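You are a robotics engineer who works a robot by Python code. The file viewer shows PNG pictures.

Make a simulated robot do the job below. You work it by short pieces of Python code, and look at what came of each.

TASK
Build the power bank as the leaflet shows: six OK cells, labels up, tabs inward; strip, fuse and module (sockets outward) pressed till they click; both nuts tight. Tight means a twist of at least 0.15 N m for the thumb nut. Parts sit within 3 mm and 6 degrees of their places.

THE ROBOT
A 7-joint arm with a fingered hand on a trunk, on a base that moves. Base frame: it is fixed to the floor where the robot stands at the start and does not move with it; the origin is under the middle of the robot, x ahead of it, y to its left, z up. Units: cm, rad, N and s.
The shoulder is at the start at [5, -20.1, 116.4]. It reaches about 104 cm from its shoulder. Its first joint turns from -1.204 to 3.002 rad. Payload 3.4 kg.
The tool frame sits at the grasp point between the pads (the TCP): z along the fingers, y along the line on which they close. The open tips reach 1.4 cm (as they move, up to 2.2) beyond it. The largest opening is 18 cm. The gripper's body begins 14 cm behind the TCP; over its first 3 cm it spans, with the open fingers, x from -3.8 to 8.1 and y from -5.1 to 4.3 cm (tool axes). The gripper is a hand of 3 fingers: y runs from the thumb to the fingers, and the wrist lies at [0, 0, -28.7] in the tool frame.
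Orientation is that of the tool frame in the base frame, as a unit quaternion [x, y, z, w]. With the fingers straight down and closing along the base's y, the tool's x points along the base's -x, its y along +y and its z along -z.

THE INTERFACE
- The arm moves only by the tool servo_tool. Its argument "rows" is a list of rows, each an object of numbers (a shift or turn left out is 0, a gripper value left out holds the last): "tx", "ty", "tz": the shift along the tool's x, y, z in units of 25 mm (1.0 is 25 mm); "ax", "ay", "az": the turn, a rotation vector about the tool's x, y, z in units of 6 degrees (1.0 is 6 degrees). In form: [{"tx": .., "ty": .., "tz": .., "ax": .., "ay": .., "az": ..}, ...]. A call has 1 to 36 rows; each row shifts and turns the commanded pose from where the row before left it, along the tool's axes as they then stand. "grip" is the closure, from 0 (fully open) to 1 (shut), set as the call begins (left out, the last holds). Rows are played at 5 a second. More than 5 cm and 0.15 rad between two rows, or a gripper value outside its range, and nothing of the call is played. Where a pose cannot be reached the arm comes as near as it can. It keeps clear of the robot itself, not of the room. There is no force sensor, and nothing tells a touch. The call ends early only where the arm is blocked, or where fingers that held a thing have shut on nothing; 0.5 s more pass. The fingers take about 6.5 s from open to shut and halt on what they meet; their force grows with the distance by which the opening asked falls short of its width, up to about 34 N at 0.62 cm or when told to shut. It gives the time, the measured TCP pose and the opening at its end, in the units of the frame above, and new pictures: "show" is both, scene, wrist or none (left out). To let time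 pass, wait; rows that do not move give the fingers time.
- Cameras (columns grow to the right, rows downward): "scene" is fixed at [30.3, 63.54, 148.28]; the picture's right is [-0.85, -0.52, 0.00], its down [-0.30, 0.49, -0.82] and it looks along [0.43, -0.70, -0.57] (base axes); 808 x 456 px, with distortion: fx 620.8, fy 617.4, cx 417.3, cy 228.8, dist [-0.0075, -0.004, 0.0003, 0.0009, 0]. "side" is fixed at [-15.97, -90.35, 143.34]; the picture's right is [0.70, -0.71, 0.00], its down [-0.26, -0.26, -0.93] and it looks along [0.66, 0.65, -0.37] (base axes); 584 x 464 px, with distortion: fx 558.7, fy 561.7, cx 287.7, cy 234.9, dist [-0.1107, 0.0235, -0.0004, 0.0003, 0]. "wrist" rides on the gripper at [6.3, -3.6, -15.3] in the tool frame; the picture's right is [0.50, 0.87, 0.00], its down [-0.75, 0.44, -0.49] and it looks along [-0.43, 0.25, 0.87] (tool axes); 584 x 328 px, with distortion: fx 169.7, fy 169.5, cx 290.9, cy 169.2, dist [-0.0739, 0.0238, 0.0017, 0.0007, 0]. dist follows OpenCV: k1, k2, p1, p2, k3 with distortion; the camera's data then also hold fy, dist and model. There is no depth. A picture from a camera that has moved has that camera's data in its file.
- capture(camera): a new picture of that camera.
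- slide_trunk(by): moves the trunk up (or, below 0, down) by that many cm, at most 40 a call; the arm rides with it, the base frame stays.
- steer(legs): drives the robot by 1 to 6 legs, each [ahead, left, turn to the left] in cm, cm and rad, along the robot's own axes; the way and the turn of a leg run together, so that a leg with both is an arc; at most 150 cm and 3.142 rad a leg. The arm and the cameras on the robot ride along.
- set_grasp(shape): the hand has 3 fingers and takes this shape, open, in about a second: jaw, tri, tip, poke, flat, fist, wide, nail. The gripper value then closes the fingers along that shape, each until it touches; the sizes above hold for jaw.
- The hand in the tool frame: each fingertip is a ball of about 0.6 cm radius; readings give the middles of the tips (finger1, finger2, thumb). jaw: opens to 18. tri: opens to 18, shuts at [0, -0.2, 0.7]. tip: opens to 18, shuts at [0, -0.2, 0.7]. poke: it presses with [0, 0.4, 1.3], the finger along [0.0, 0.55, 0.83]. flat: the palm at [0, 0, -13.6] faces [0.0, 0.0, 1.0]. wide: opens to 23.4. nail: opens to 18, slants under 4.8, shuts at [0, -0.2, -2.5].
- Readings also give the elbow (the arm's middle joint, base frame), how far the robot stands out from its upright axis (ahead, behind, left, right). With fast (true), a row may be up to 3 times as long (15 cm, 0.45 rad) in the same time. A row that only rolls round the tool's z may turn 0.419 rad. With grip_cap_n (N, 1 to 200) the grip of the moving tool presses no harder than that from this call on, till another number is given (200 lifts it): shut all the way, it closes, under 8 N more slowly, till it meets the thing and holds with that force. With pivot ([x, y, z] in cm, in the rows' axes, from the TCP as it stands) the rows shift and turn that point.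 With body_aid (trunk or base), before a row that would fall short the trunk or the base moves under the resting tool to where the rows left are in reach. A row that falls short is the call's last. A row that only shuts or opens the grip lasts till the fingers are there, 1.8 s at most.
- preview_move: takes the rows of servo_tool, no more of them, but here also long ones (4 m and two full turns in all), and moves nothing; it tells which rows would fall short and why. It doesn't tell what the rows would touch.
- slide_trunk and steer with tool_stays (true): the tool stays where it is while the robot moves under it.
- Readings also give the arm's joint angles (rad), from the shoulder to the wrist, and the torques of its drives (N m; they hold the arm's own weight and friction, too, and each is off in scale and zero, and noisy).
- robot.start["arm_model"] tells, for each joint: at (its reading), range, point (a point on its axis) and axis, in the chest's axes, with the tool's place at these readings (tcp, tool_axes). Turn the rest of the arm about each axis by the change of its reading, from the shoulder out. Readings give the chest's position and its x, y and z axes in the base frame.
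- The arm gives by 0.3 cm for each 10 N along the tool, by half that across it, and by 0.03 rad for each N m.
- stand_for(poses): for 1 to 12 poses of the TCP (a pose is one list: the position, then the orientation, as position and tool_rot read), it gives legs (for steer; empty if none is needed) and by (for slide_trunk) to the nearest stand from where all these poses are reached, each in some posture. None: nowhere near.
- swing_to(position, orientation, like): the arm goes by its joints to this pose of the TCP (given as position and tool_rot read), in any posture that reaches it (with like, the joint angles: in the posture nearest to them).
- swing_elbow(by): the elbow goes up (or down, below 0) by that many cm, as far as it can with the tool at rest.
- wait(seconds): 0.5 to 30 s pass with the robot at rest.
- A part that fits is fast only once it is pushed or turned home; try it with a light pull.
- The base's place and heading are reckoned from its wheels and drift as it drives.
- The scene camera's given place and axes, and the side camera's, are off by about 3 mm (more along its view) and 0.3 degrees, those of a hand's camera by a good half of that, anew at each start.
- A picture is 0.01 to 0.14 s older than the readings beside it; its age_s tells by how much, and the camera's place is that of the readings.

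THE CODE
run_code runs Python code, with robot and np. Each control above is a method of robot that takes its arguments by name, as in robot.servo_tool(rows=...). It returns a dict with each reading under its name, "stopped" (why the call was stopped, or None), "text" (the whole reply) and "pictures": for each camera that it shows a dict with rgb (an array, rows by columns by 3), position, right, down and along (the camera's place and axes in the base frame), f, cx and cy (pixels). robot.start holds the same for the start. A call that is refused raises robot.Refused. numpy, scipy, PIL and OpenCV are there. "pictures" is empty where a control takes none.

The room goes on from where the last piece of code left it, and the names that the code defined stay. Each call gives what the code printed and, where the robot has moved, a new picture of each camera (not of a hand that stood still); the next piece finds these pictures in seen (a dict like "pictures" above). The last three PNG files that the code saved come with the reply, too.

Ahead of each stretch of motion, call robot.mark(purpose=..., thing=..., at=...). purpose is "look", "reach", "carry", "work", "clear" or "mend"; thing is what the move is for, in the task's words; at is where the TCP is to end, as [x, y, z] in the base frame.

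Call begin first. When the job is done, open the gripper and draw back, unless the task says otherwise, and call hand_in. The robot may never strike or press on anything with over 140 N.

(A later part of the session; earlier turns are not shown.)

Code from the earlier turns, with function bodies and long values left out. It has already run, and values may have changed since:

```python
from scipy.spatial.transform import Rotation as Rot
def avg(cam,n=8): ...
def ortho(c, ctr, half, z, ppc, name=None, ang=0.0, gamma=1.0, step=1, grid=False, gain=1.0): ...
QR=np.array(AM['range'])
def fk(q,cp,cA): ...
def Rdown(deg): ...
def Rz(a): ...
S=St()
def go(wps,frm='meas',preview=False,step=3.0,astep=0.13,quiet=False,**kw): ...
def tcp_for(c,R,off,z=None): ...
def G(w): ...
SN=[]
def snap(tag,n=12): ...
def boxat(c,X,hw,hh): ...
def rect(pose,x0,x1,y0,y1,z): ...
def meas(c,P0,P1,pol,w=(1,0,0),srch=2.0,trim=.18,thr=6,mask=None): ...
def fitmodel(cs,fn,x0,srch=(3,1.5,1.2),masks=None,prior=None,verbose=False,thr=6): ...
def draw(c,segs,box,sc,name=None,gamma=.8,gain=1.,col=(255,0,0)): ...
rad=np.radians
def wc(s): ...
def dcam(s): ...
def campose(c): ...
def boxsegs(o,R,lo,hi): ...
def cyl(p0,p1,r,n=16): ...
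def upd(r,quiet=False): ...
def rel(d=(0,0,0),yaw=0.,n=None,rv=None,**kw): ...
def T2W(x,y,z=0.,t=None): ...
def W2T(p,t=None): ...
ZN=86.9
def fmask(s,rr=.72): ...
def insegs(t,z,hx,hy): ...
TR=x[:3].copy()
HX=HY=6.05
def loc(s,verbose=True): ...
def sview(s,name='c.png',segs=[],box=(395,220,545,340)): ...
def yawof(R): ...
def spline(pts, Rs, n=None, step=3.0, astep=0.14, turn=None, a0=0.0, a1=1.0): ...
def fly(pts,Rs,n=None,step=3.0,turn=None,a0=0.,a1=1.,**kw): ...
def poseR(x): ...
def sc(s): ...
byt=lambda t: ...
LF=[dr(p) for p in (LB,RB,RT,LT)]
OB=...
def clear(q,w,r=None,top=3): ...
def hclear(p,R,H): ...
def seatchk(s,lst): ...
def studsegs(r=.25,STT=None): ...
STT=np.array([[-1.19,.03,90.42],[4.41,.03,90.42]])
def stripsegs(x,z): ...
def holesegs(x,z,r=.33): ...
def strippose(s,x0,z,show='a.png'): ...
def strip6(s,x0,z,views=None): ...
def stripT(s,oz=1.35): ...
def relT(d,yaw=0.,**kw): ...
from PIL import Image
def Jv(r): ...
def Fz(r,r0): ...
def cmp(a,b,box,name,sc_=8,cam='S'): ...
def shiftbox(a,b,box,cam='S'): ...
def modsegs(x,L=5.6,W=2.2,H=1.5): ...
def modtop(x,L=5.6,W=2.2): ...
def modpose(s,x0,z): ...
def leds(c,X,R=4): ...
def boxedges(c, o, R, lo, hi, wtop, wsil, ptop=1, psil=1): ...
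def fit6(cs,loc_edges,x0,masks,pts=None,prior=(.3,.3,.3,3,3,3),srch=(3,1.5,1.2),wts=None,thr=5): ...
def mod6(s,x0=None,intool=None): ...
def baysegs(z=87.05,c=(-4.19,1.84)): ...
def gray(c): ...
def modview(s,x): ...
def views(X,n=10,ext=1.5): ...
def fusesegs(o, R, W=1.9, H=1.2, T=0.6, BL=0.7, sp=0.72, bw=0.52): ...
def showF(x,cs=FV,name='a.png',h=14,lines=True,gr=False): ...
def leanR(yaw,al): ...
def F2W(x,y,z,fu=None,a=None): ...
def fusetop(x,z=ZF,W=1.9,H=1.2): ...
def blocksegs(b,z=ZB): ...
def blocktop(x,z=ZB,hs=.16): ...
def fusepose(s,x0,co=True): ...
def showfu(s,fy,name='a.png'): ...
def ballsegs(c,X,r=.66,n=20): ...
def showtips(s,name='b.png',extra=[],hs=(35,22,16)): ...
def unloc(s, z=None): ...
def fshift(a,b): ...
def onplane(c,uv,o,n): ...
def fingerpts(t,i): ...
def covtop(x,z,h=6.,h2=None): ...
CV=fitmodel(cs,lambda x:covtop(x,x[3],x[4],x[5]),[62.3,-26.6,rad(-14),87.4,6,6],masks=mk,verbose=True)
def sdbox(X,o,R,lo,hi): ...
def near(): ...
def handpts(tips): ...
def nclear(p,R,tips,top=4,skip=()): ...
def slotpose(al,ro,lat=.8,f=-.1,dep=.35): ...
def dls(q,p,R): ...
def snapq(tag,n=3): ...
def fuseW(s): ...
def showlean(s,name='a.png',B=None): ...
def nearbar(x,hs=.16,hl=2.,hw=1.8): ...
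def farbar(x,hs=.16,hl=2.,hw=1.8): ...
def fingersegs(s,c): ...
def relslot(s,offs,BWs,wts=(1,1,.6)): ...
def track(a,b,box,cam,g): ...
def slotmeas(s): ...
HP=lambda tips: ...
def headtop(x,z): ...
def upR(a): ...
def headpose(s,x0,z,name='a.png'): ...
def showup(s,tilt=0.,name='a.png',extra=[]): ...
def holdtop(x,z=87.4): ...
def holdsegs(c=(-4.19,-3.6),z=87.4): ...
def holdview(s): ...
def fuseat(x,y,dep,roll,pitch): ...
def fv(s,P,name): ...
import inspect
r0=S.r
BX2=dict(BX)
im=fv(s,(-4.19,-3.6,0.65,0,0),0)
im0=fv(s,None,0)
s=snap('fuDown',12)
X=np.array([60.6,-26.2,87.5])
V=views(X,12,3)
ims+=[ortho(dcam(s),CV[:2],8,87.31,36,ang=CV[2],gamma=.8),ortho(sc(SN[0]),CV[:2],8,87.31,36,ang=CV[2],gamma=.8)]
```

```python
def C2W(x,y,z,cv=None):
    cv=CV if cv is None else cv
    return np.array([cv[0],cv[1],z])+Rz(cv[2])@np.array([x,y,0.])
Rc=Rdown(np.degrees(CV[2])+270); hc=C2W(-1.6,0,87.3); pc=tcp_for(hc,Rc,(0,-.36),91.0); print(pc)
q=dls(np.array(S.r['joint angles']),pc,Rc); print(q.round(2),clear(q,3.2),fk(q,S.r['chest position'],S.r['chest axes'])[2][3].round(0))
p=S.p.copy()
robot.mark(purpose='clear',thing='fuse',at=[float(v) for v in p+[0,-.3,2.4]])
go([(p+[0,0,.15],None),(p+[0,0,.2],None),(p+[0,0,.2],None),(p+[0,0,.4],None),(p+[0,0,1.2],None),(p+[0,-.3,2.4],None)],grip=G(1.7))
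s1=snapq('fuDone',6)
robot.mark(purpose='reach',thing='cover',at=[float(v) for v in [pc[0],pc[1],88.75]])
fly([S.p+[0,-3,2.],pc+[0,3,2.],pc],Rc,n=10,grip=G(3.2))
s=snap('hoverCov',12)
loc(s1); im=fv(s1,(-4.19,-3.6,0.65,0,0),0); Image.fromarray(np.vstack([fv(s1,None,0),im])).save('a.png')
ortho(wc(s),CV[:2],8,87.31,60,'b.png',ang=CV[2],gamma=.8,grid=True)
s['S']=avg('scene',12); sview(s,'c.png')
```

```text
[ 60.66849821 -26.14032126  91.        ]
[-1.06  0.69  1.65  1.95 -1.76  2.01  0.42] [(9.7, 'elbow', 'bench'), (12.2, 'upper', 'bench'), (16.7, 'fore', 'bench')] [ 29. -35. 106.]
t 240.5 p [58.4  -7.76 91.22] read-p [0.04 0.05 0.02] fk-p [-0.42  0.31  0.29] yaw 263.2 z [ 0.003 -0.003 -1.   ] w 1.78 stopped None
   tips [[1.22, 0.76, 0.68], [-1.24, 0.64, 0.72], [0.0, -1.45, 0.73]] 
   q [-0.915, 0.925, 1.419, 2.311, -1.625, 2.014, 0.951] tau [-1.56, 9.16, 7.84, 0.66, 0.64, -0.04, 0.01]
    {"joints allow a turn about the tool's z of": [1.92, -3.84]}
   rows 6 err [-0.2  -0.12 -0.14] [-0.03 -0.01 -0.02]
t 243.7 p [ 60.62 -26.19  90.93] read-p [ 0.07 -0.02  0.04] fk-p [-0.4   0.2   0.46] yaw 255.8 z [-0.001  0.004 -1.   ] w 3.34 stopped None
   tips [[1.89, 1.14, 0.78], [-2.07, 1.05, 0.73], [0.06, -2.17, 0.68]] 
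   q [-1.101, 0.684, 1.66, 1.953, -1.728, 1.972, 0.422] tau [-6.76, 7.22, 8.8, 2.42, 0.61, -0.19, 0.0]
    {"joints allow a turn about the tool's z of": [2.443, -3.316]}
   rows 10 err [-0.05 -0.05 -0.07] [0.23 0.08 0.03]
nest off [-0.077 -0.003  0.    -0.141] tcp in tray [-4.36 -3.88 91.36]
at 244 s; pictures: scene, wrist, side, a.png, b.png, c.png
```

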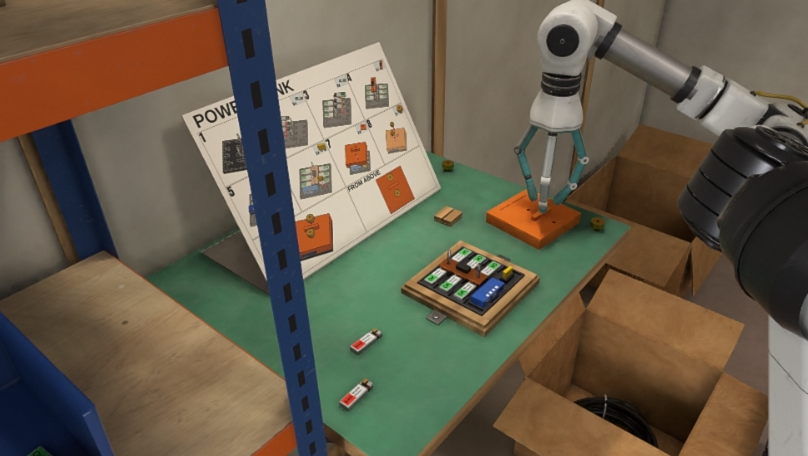

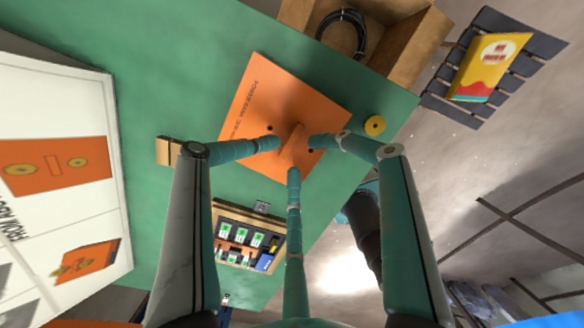

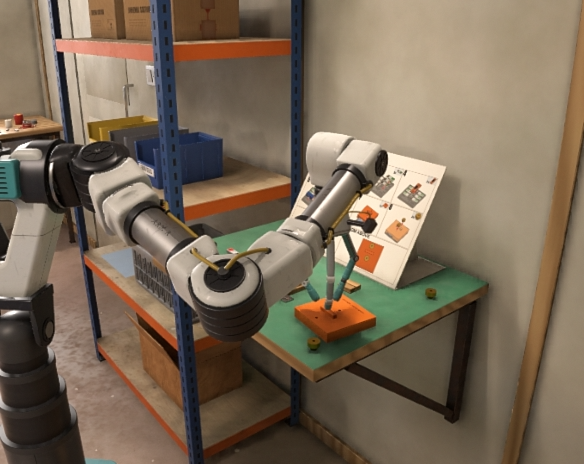

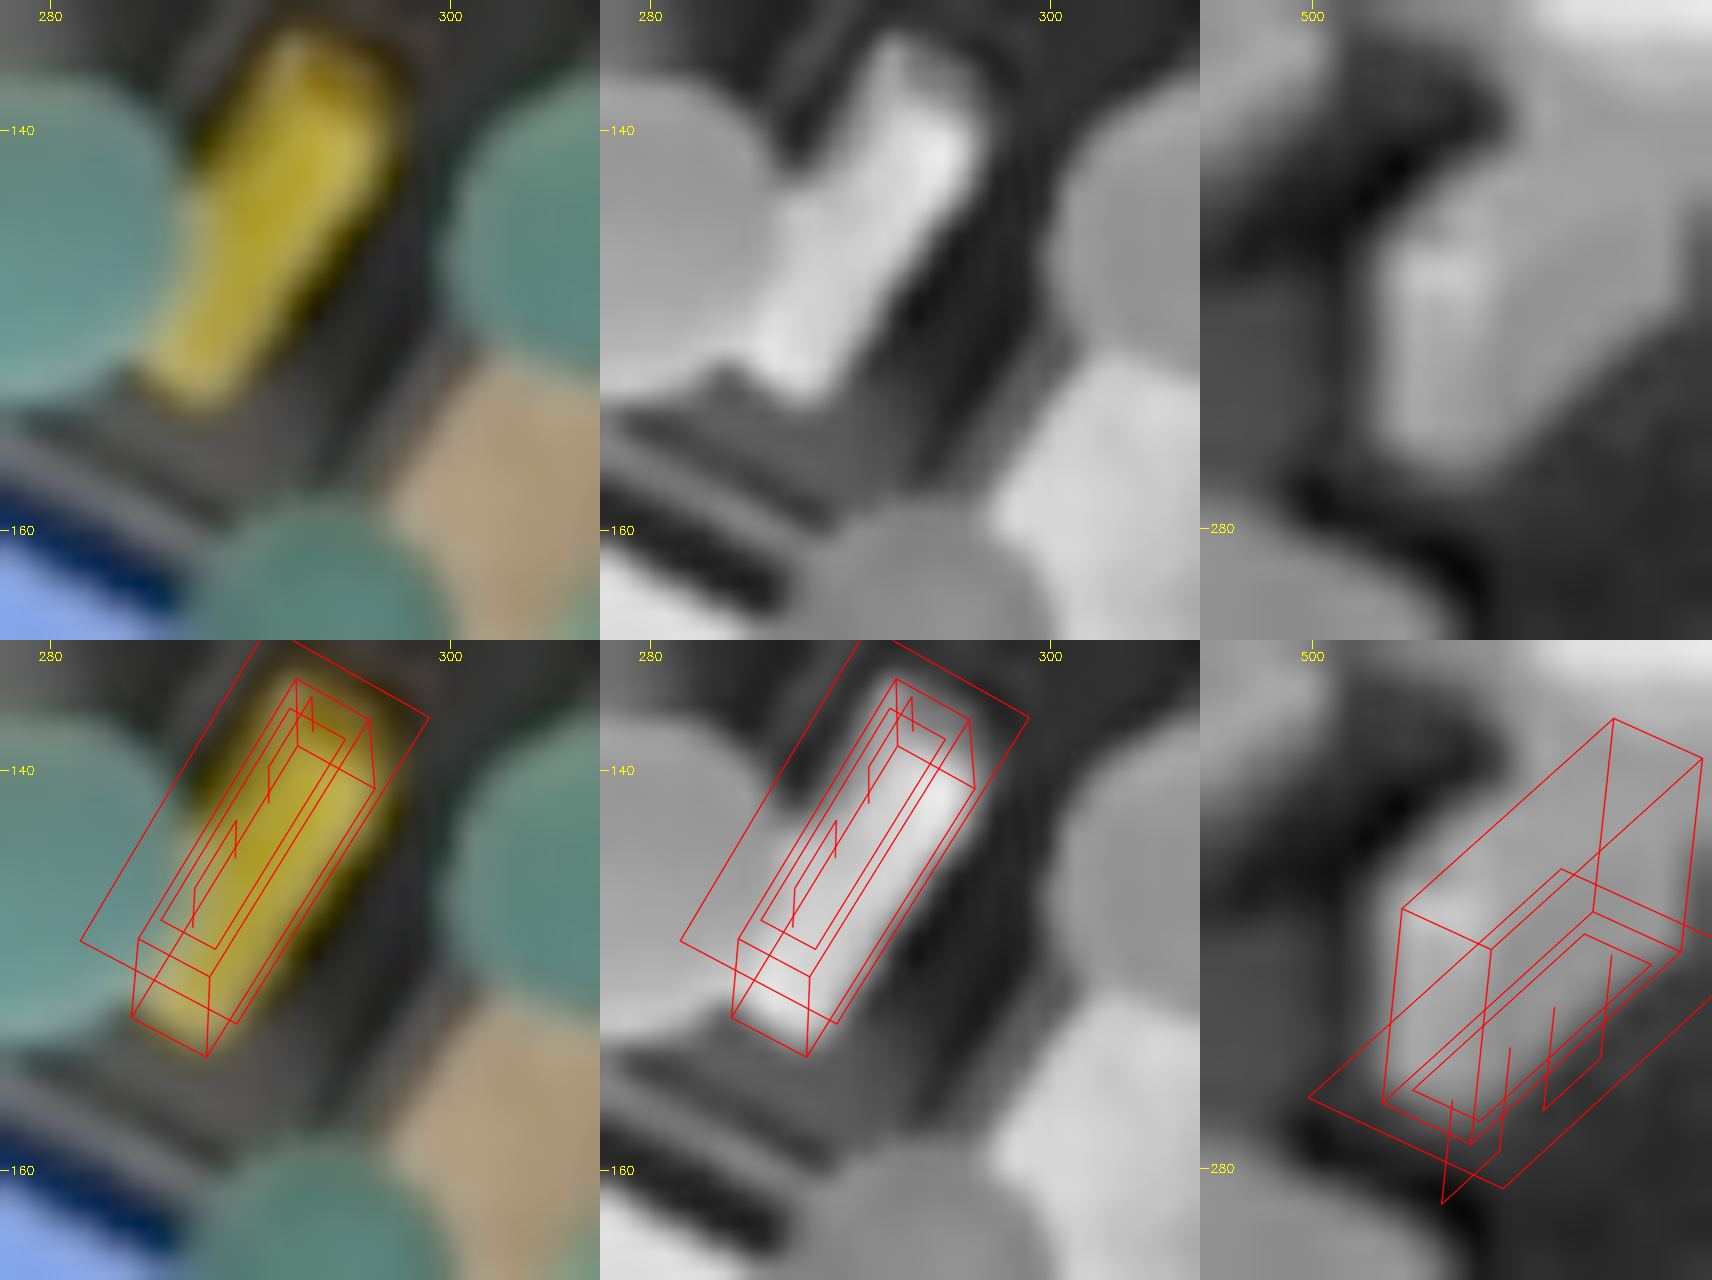

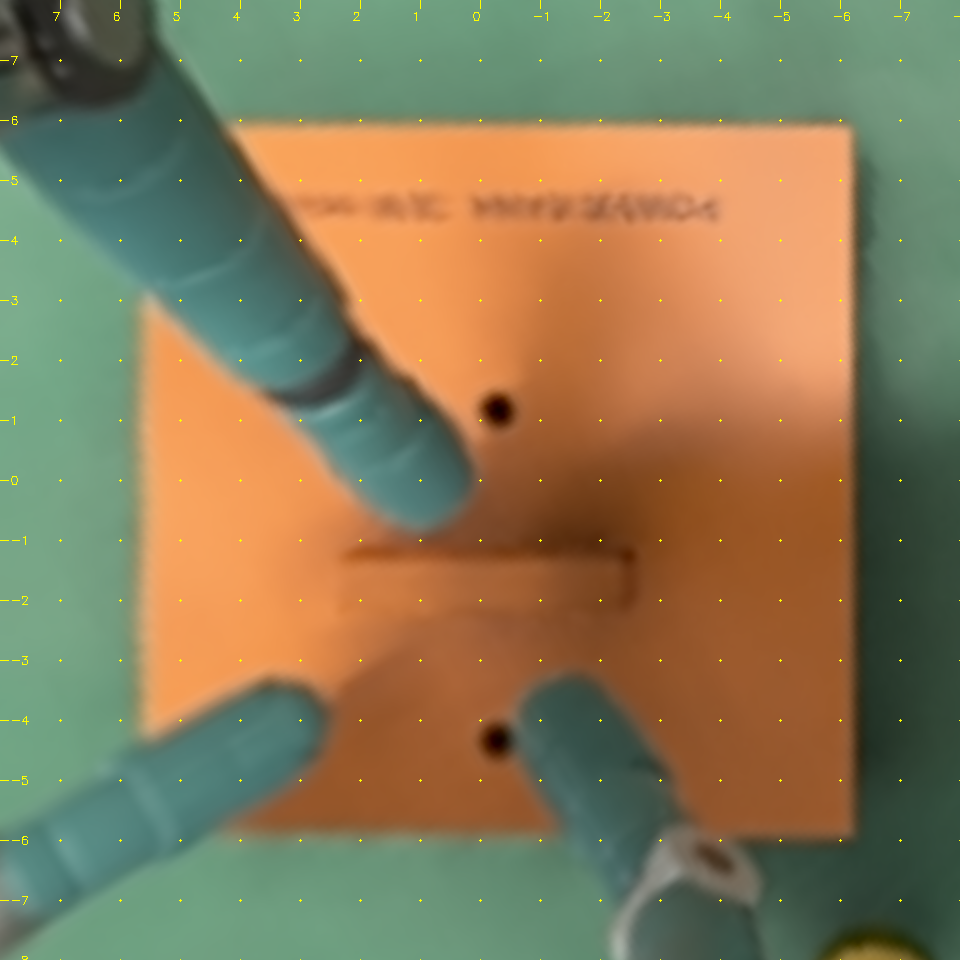

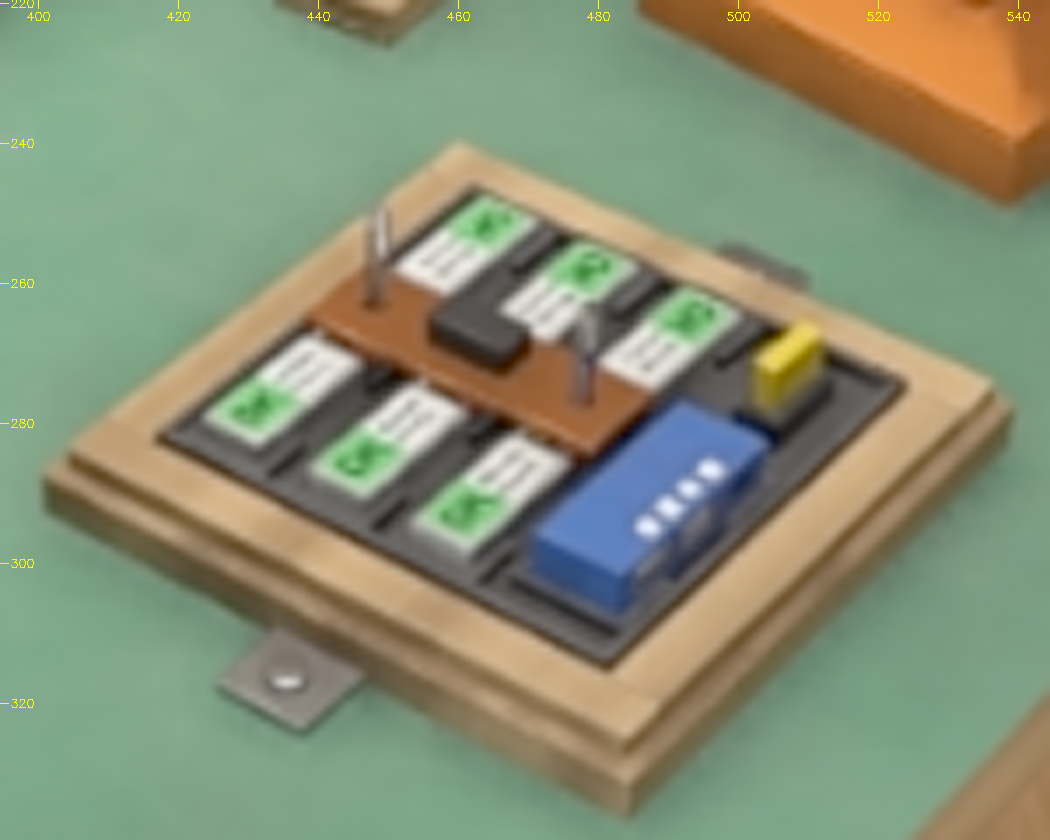

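```python
c=wc(s); x=fitmodel(c,lambda x:covtop(x,x[3],6.,6.),[CV[0]-.05,CV[1]-.25,CV[2],87.2],masks=[fmask(s,.9)],verbose=True); print(x,np.degrees(x[2]))
CV2=x; r0=S.r
Rc=Rdown(np.degrees(x[2])+270); pc=tcp_for(C2W(-1.6,0,87.3,x),Rc,(0,-.36),88.72); print(pc)
go([(pc+[0,0,1.2],Rc),(pc+[0,0,.4],None),(pc,None)])
s=snap('atCov',12); print(Fz(S.r,r0))
c=wc(s); x=fitmodel(c,lambda x:covtop(x,x[3],6.,6.),x,masks=[fmask(s,.9)],verbose=True); print(x,np.degrees(x[2]),S.p[2]-x[3])
ortho(wc(s),x[:2],8,x[3],60,'b.png',ang=x[2],gamma=.8,grid=True)
a=draw(sc(s),[],boxat(sc(s),pc-[0,0,1],25,20),16); b=draw(dcam(s),[],boxat(dcam(s),pc-[0,0,1],25,20),16); Image.fromarray(np.hstack([a,b])).save('a.png')
```

```text
n [[19, 21, 23, 23, 19, 7, 0, 17, 6, 9, 9, 10]] med 0.1
[ 62.45631433 -26.8167931   -0.24567726  87.11572144] -14.076269928137735
[ 60.55516758 -26.34009503  88.72      ]
t 244.6 p [ 60.64 -26.1   88.82] read-p [-0.07 -0.05 -0.14] fk-p [-0.38 -0.08  0.34] yaw 256.0 z [ 0.002 -0.    -1.   ] w 3.34 stopped None
   tips [[1.89, 1.14, 0.78], [-2.07, 1.05, 0.73], [0.06, -2.17, 0.68]] 
   q [-1.089, 0.661, 1.606, 1.96, -1.765, 1.929, 0.412] tau [-6.65, 6.29, 8.68, 2.63, 0.55, -0.22, 0.04]
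    {"joints allow a turn about the tool's z of": [2.618, -3.316]}
   rows 3 err [0.08 0.24 0.1 ] [-0.02 -0.13  0.08]
1.2573066791380494
n [[21, 24, 27, 26, 21, 3, 4, 18, 6, 9, 15, 7]] med 0.11
[ 62.42722576 -26.61023315  -0.24344667  87.18729663] -13.948466502420406 1.6354697071364654
at 245 s; pictures: scene, wrist, side, b.png, a.png
```

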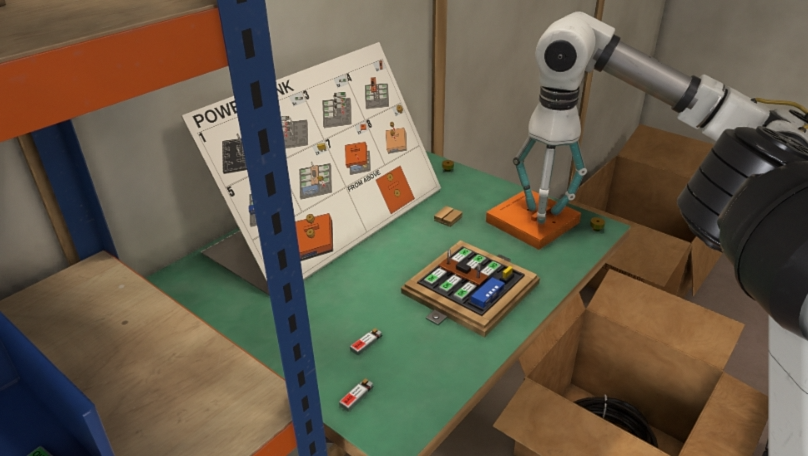

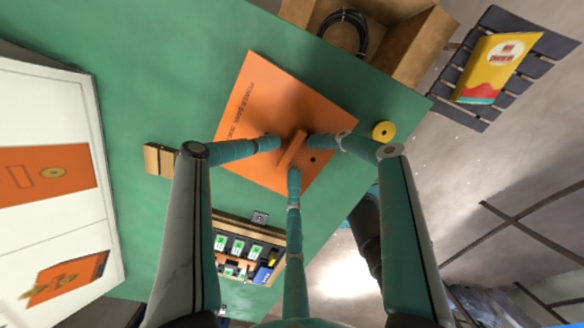

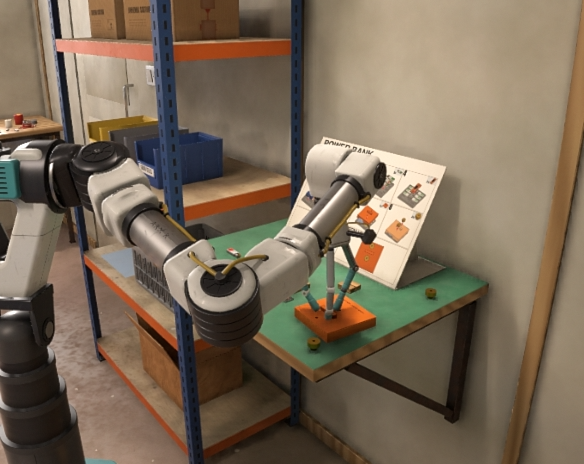

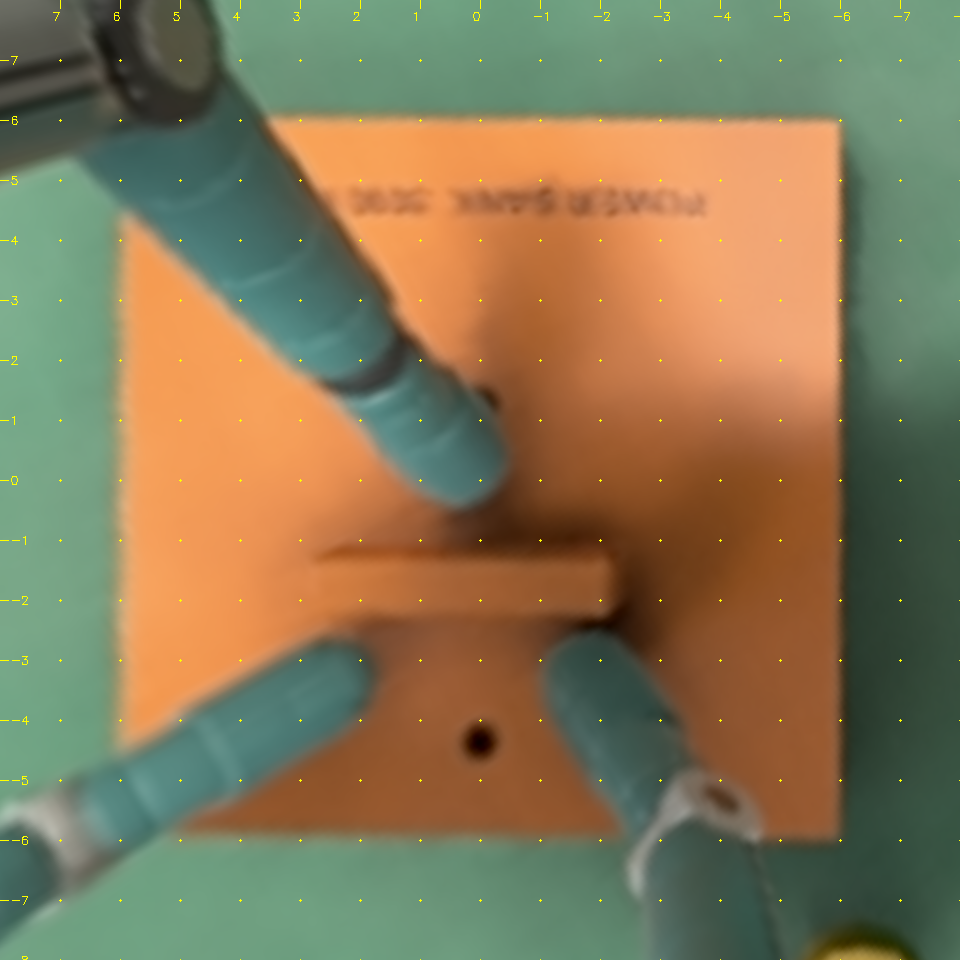

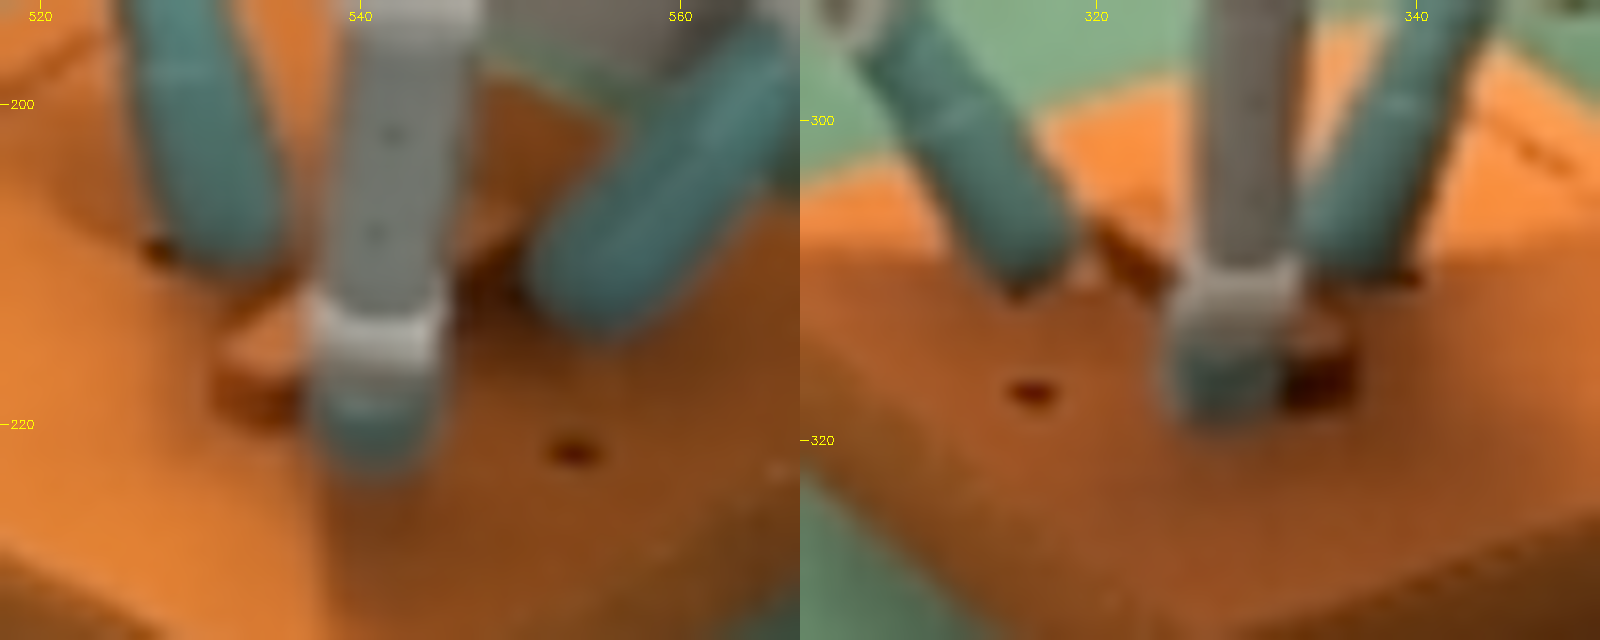

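```python
rel((-.05,0,-.25),n=1,quiet=True)
upd(robot.servo_tool(rows=[{}]*1,grip=1.0,grip_cap_n=15))
s=snap('gripCov',12); print(Fz(S.r,r0))
c=wc(s); x=fitmodel(c,lambda x:covtop(x,x[3],6.,6.),x,masks=[fmask(s,.9)],verbose=True); print(x,np.degrees(x[2]),S.p[2]-x[3])
ortho(wc(s),x[:2],8,x[3],60,'b.png',ang=x[2],gamma=.8,grid=True)
a=draw(sc(s),[],boxat(sc(s),pc-[0,0,1],25,20),16); b=draw(dcam(s),[],boxat(dcam(s),pc-[0,0,1],25,20),16); Image.fromarray(np.hstack([a,b])).save('a.png')
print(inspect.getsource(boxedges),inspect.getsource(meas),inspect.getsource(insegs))
```

```text
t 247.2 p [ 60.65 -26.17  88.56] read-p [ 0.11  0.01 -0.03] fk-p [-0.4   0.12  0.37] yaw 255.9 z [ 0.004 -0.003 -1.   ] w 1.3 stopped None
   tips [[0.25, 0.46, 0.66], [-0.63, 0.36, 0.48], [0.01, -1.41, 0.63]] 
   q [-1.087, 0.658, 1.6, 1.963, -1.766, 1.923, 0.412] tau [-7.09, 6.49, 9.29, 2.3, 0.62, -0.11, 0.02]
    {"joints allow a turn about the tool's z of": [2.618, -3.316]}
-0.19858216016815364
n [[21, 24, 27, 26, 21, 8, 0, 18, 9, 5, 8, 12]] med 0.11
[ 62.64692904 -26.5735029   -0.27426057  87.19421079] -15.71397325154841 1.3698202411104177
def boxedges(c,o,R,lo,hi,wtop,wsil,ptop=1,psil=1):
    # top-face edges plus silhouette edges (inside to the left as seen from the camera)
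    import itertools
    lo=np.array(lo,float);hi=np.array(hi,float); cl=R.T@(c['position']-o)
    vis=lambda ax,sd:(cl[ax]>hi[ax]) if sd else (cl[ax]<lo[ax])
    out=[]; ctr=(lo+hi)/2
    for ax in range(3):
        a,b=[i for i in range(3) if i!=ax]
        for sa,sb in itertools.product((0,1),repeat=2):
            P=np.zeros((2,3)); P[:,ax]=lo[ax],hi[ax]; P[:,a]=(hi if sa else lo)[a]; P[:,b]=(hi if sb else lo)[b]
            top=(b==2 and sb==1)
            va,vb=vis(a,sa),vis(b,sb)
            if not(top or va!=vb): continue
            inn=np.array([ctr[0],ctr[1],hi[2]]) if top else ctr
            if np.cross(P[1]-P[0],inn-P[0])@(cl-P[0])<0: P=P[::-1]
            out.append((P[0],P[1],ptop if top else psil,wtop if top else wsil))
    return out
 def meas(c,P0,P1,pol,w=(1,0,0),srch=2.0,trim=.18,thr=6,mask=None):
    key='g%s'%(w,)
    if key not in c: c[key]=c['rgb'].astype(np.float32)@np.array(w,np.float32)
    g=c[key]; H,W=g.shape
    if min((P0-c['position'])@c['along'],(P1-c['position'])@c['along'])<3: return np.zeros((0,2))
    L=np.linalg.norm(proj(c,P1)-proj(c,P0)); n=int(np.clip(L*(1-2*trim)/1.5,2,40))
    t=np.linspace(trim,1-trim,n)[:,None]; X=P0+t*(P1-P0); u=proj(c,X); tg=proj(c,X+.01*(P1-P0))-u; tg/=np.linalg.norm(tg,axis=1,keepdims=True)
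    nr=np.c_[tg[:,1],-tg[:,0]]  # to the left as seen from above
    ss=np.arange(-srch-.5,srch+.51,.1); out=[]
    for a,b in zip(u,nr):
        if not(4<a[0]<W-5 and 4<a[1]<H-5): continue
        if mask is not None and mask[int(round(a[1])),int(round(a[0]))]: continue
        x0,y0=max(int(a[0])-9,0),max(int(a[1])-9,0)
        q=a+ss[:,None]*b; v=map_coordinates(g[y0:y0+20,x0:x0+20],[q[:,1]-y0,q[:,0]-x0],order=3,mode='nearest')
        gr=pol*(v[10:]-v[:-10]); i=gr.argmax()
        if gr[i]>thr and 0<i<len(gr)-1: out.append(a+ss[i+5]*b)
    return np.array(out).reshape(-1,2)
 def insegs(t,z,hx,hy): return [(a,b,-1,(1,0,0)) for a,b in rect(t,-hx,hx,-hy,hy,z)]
at 247 s; pictures: scene, wrist, side, b.png, a.png
```

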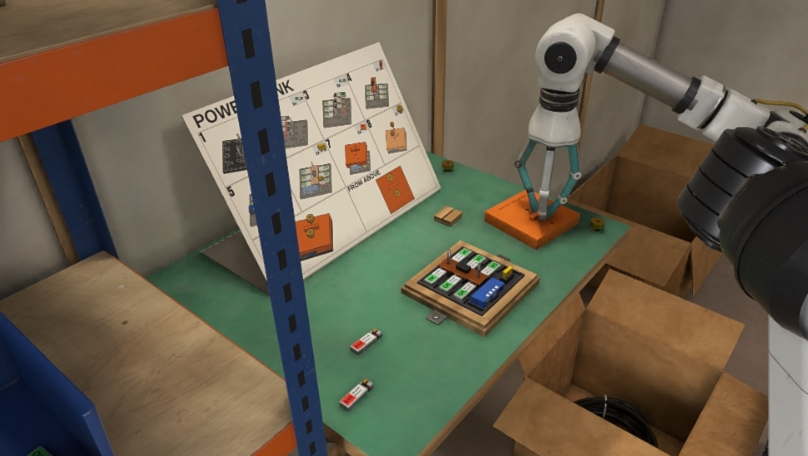

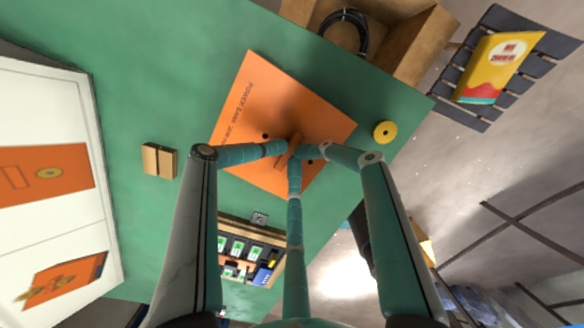

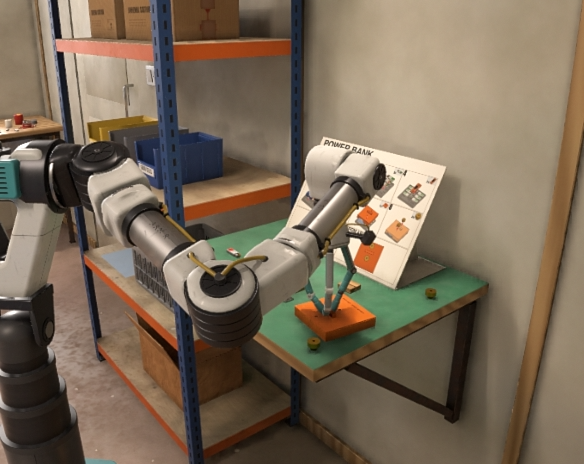

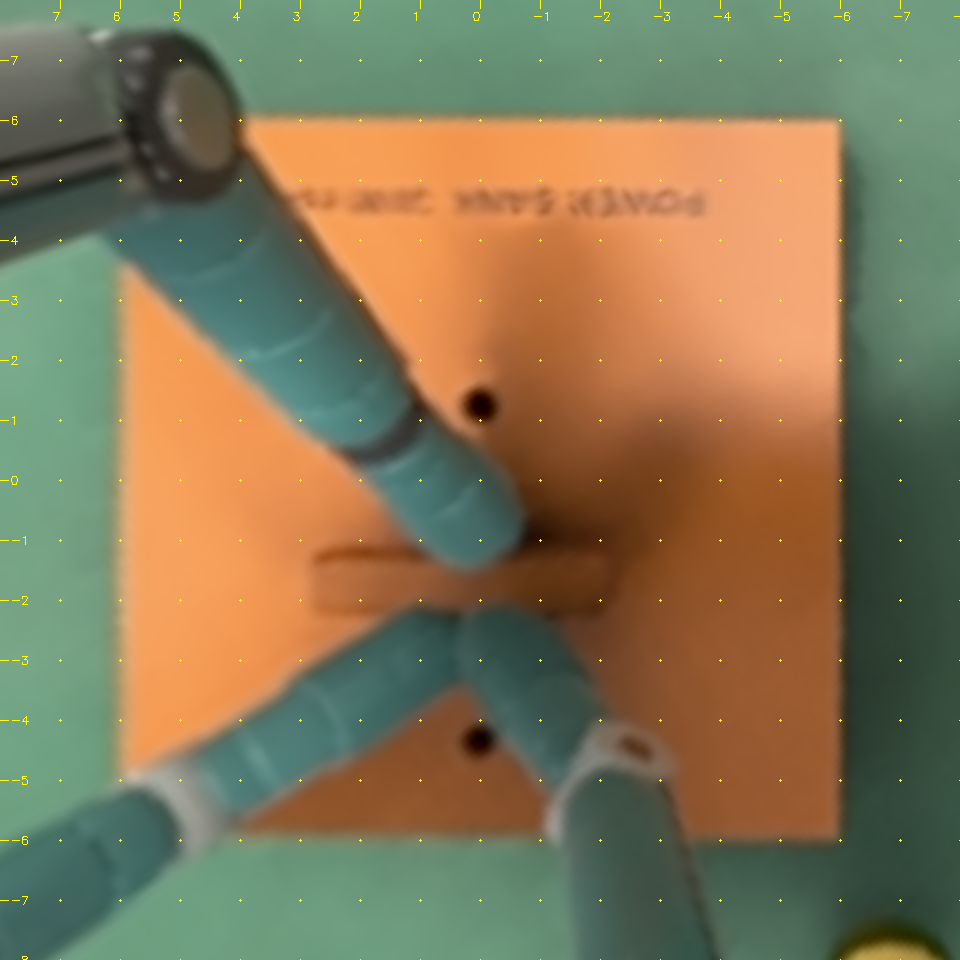

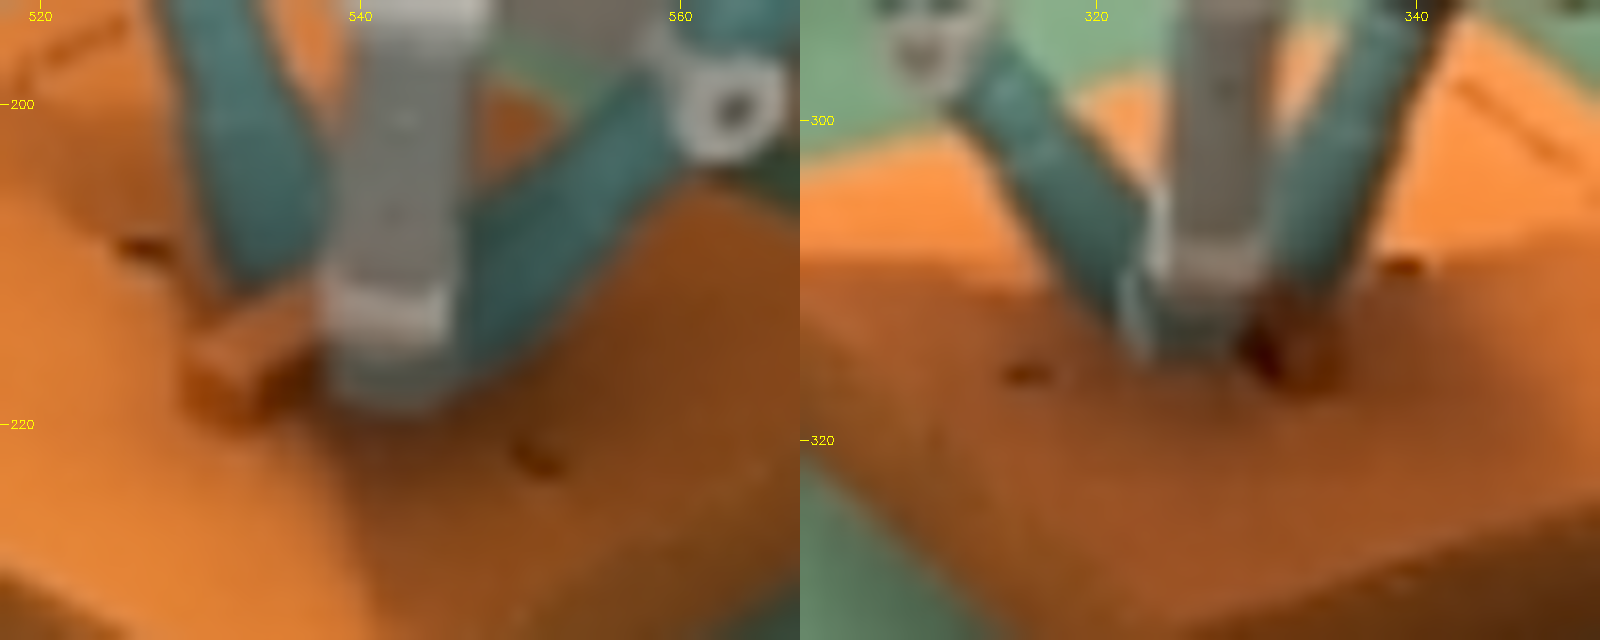

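```python
def blob(c,u,r=3.5,sign=-1,w=(1.,0,0)):
    g=c['rgb'].astype(np.float32)@np.array(w,np.float32); u=np.array(u,float)
    for it in range(4):
        x0,y0=int(round(u[0])),int(round(u[1])); k=int(r+2); Y,X=np.mgrid[y0-k:y0+k+1,x0-k:x0+k+1]; v=sign*g[Y,X]; d=np.hypot(X-u[0],Y-u[1])
        bg=np.median(v[(d>r)&(d<r+1.5)]); pk=v[d<r].max(); wt=np.clip(v-(bg+.35*(pk-bg)),0,None)*(d<r); u=np.array([(wt*X).sum(),(wt*Y).sum()])/wt.sum()
    return u
CE=covtop([0,0,0],0.,6.,6.)
CE2=[(a,b,1,(1.,-1.,0)) for a,b,p,w in CE]
HL=np.array([[1.2,0,0],[-4.4,0,0.]])
def covfit(s,T,E=CE,srch=(4,2,1.2)):
    p,R=campose(s['W']); o=p+R@T[0]; Rc=R@T[1]; yw=np.arctan2(Rc[1,0],Rc[0,0]); e=Rot.from_matrix(Rz(-yw)@Rc).as_rotvec()
    c=wc(s); x=fit6([c],lambda c,x:E,[*o,yw,e[1],e[0]],[fmask(s,.9)],srch=srch,prior=(.05,.05,.05,.5,.5,.5))
    T2=(R.T@(x[:3]-p),R.T@poseR(x)); print('cover',x[:3].round(2),np.degrees(x[3:]).round(2),'in tool',T2[0].round(2),'change',(T2[0]-T[0]).round(2),np.degrees(Rot.from_matrix(T2[1]@T[1].T).as_rotvec()).round(2))
    return x,T2
TC=(S.R.T@(np.array([x[0],x[1],x[3]])-S.p),S.R.T@Rz(x[2]))
xg,TC=covfit(s,TC); TC0=TC
robot.mark(purpose='carry',thing='cover',at=[float(v) for v in T2W(2.1,0,90.4)])
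p=S.p.copy(); go([(p+[0,0,.4],None),(p+[0,0,1.2],None),(p+[0,0,2.2],None),(p+[0,0,3.2],None)])
s=snap('liftCov',10); x6,TC=covfit(s,TC,srch=(8,4,2,1.2))
a=draw(sc(s),[],boxat(sc(s),S.p-[0,0,2],70,45),6); b=draw(dcam(s),[],boxat(dcam(s),S.p-[0,0,2],70,45),6); Image.fromarray(np.hstack([a,b])).save('a.png')
```

```text
n [179] med 0.11
cover [ 62.67 -26.58  87.18] [-15.7    0.67   0.04] in tool [-0.1  -2.05  1.39] change [ 0.   -0.02  0.01] [-0.67 -0.06 -0.01]
t 248.5 p [ 60.62 -26.2   91.75] read-p [-0.02  0.12 -0.02] fk-p [-0.37  0.18  0.37] yaw 256.0 z [ 0.002 -0.002 -1.   ] w 1.29 stopped None
   tips [[0.26, 0.36, 0.57], [-0.54, 0.49, 0.54], [0.01, -1.41, 0.63]] 
   q [-1.108, 0.691, 1.679, 1.957, -1.723, 1.983, 0.429] tau [-7.78, 6.94, 9.17, 1.63, 0.74, -0.08, 0.04]
    {"joints allow a turn about the tool's z of": [2.443, -3.316]}
   rows 4 err [-0.03 -0.02 -0.01] [0.03 0.11 0.03]
   n [181] med 0.09
cover [ 62.64 -26.58  90.35] [-14.97   1.37   0.67] in tool [-0.12 -2.05  1.41] change [-0.02 -0.    0.02] [-0.57 -0.64 -0.71]
at 249 s; pictures: scene, wrist, side, a.png
```

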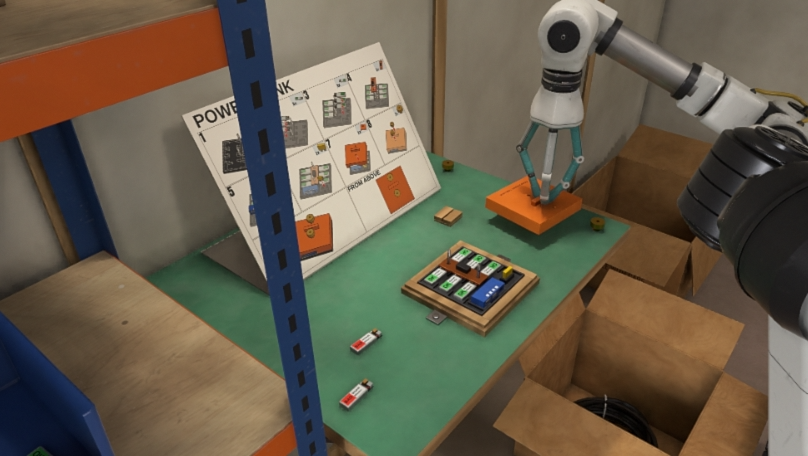

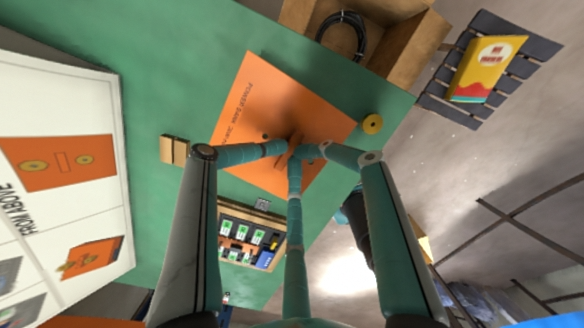

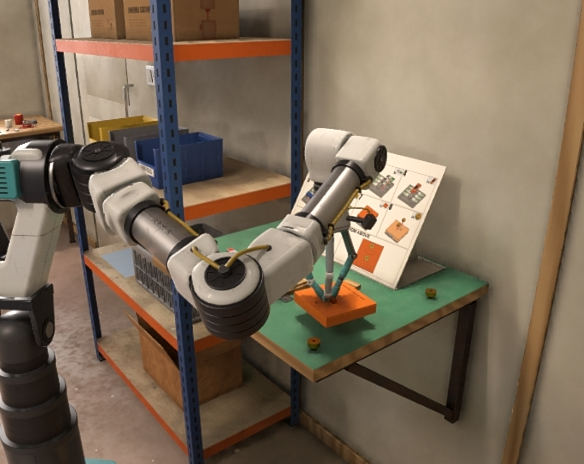

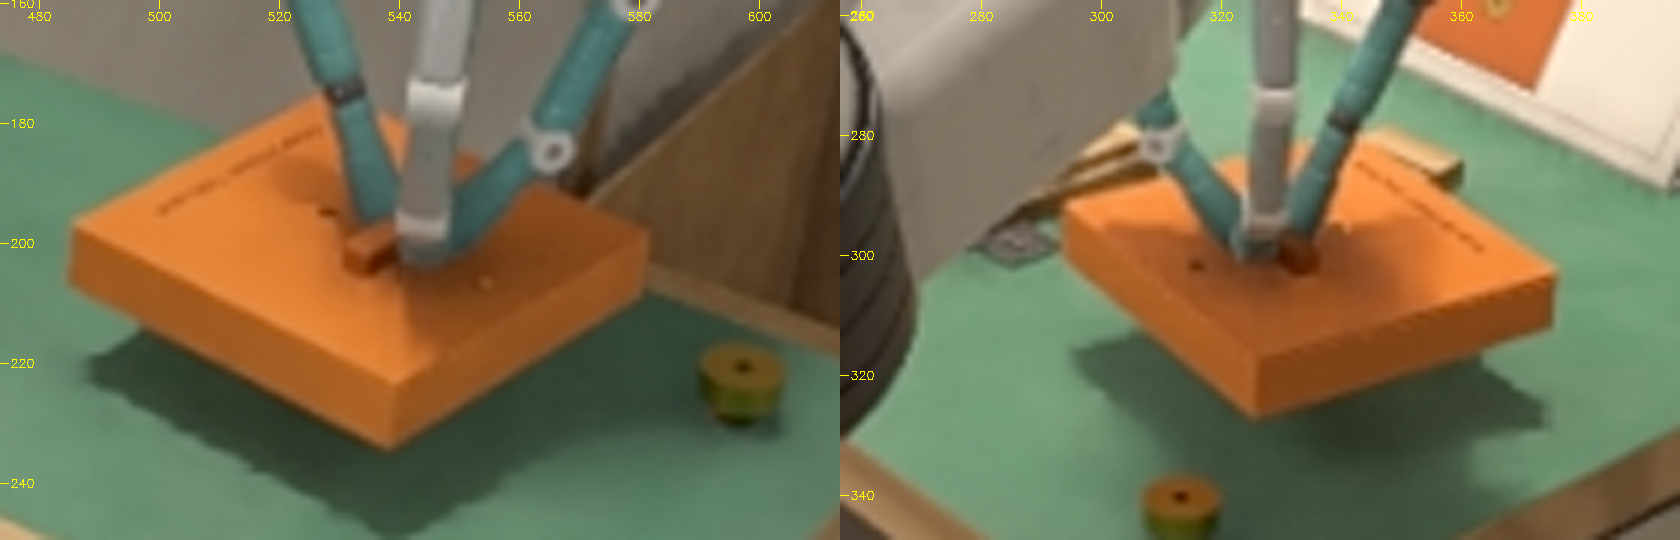

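```python
def covpose(x,y,z,T,yaw=0.,lev=0.):
    # hand pose that puts the cover's top centre at tray (x,y,z)
    Rw=Rz(TR[2]+np.pi+rad(yaw)); Rl=Rw@T[1].T; Rv=Rdown(yawof(Rl)); R=Rot.from_rotvec(lev*Rot.from_matrix(Rl@Rv.T).as_rotvec()).as_matrix()@Rv
    return T2W(x,y,z)-R@T[0],R
ph,Rh=covpose(0,.03,93.2,TC,lev=.5); tn=(yawof(Rh)-yawof(S.R))%360; print(ph,yawof(Rh),tn)
wp=spline([S.p+[0,1,4.5],ph+[0,-1,1.6],ph],Rh,n=25,turn=tn)
print([ (W2T(w[0]).round(1).tolist()) for w in wp[::2]])
q=np.array(S.r['joint angles'])
for w in wp: q=dls(q,w[0],w[1])
print(q.round(2),clear(q,1.3),QR[6],min(hclear(w[0],w[1],HP(np.array(S.r['fingertips']))) for w in wp))
go(wp,astep=.149,preview=True)
```

```text
[65.34376628 -4.49331395 94.58389751] 84.11388877658578 188.1634536097539
[[-0.1, -21.8, 92.3], [-0.1, -21.1, 93.5], [0.0, -19.8, 94.6], [0.2, -17.9, 95.4], [0.5, -15.7, 95.9], [0.7, -13.4, 96.1], [1.0, -11.0, 96.2], [1.3, -8.6, 96.2], [1.5, -6.3, 96.1], [1.8, -4.2, 95.9], [1.9, -2.3, 95.7], [2.1, -0.8, 95.2], [2.1, 0.2, 94.6]]
[-1.14  1.19  1.55  2.1  -1.52  1.88 -2.15] [(16.8, 'elbow', 'bench'), (19.3, 'f1', 'leaf'), (19.3, 'upper', 'bench')] [-3.00197  3.00197] 19.01557526446621
25 every row is in reach
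fingertips at the last pose, as now bent (base frame): [[65.8, -4.1, 93.9], [65.7, -4.9, 94.0], [64.0, -4.3, 93.9]]
at 249 s; pictures: scene, wrist, side
```

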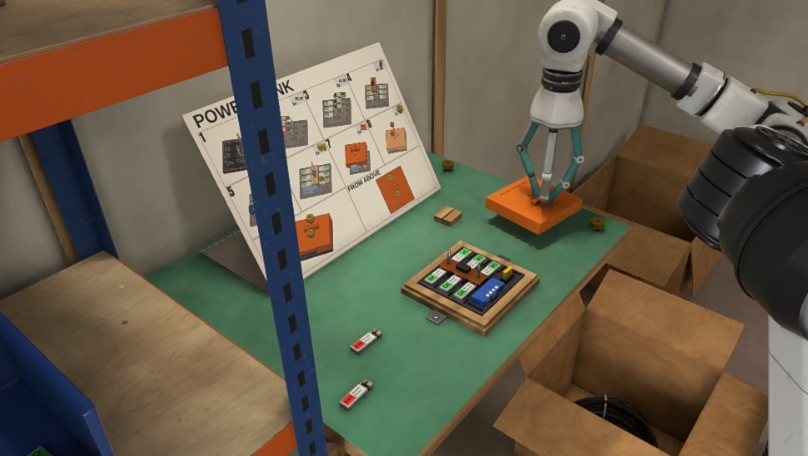

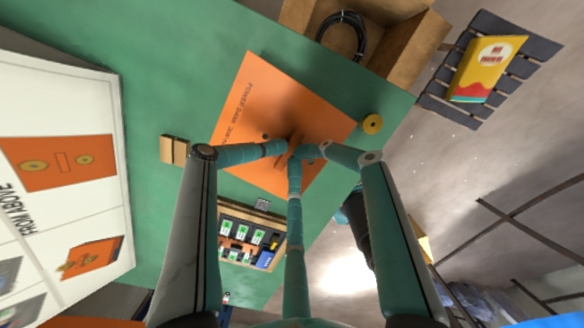

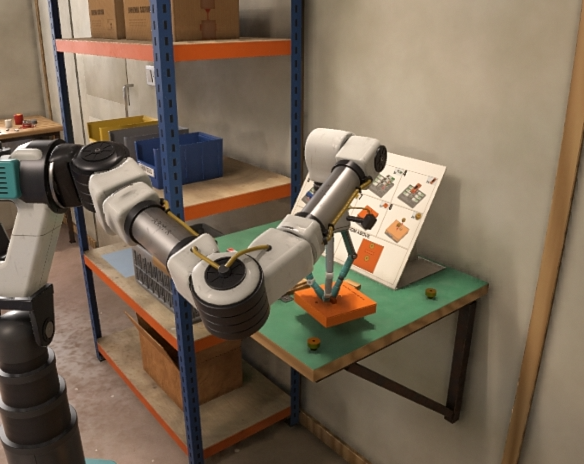

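```python
go(wp,astep=.149)
s=snap('hoverCovT',14); s['S']=avg('scene',10); x6,TC=covfit(s,TC,E=CE2)
def covsegs(x6): 
    o=x6[:3];R=poseR(x6); return boxsegs(o,R,[-6,-6,-2.15],[6,6,0])+sum([cyl(o+R@h,o+R@(h-[0,0,.01]),.32,12) for h in HL],[])
NS=rect(TR,-7.3,7.3,-7.3,7.3,ZN)+rect(TR,-HX,HX,-HY,HY,ZN)+rect(TR,-7.7,7.7,-7.7,7.7,86.35)
draw(wc(s),covsegs(x6)+NS,(190,30,390,210),6,'a.png'); sview(s,'b.png',covsegs(x6)+NS,box=(385,200,555,345)); print(HX,HY,ZN,STT)
```

```text
t 254.7 p [65.41 -4.5  94.52] read-p [-0.02  0.08  0.2 ] fk-p [-0.43  0.31  0.34] yaw 84.2 z [-0.011  0.01  -1.   ] w 1.29 stopped None
   tips [[0.34, 0.29, 0.56], [-0.54, 0.49, 0.54], [0.01, -1.41, 0.63]] 
   q [-0.972, 1.175, 1.445, 2.108, -1.552, 1.955, -2.154] tau [3.49, 8.76, 8.86, 0.86, 0.67, -0.01, -0.02]
    {"joints allow a turn about the tool's z of": [5.061, -0.698]}
   rows 25 err [ 0.07 -0.   -0.06] [ 0.09 -0.06  0.08]
   n [179] med 0.08
cover [63.3  -4.43 93.16] [176.27  -0.7    0.64] in tool [-0.16 -2.09  1.39] change [-0.04 -0.03 -0.02] [ 1.52 -0.42 -2.96]
6.05 6.05 86.9 [[-1.190e+00  3.000e-02  9.042e+01]
 [ 4.410e+00  3.000e-02  9.042e+01]]
at 255 s; pictures: scene, wrist, side, a.png, b.png
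```

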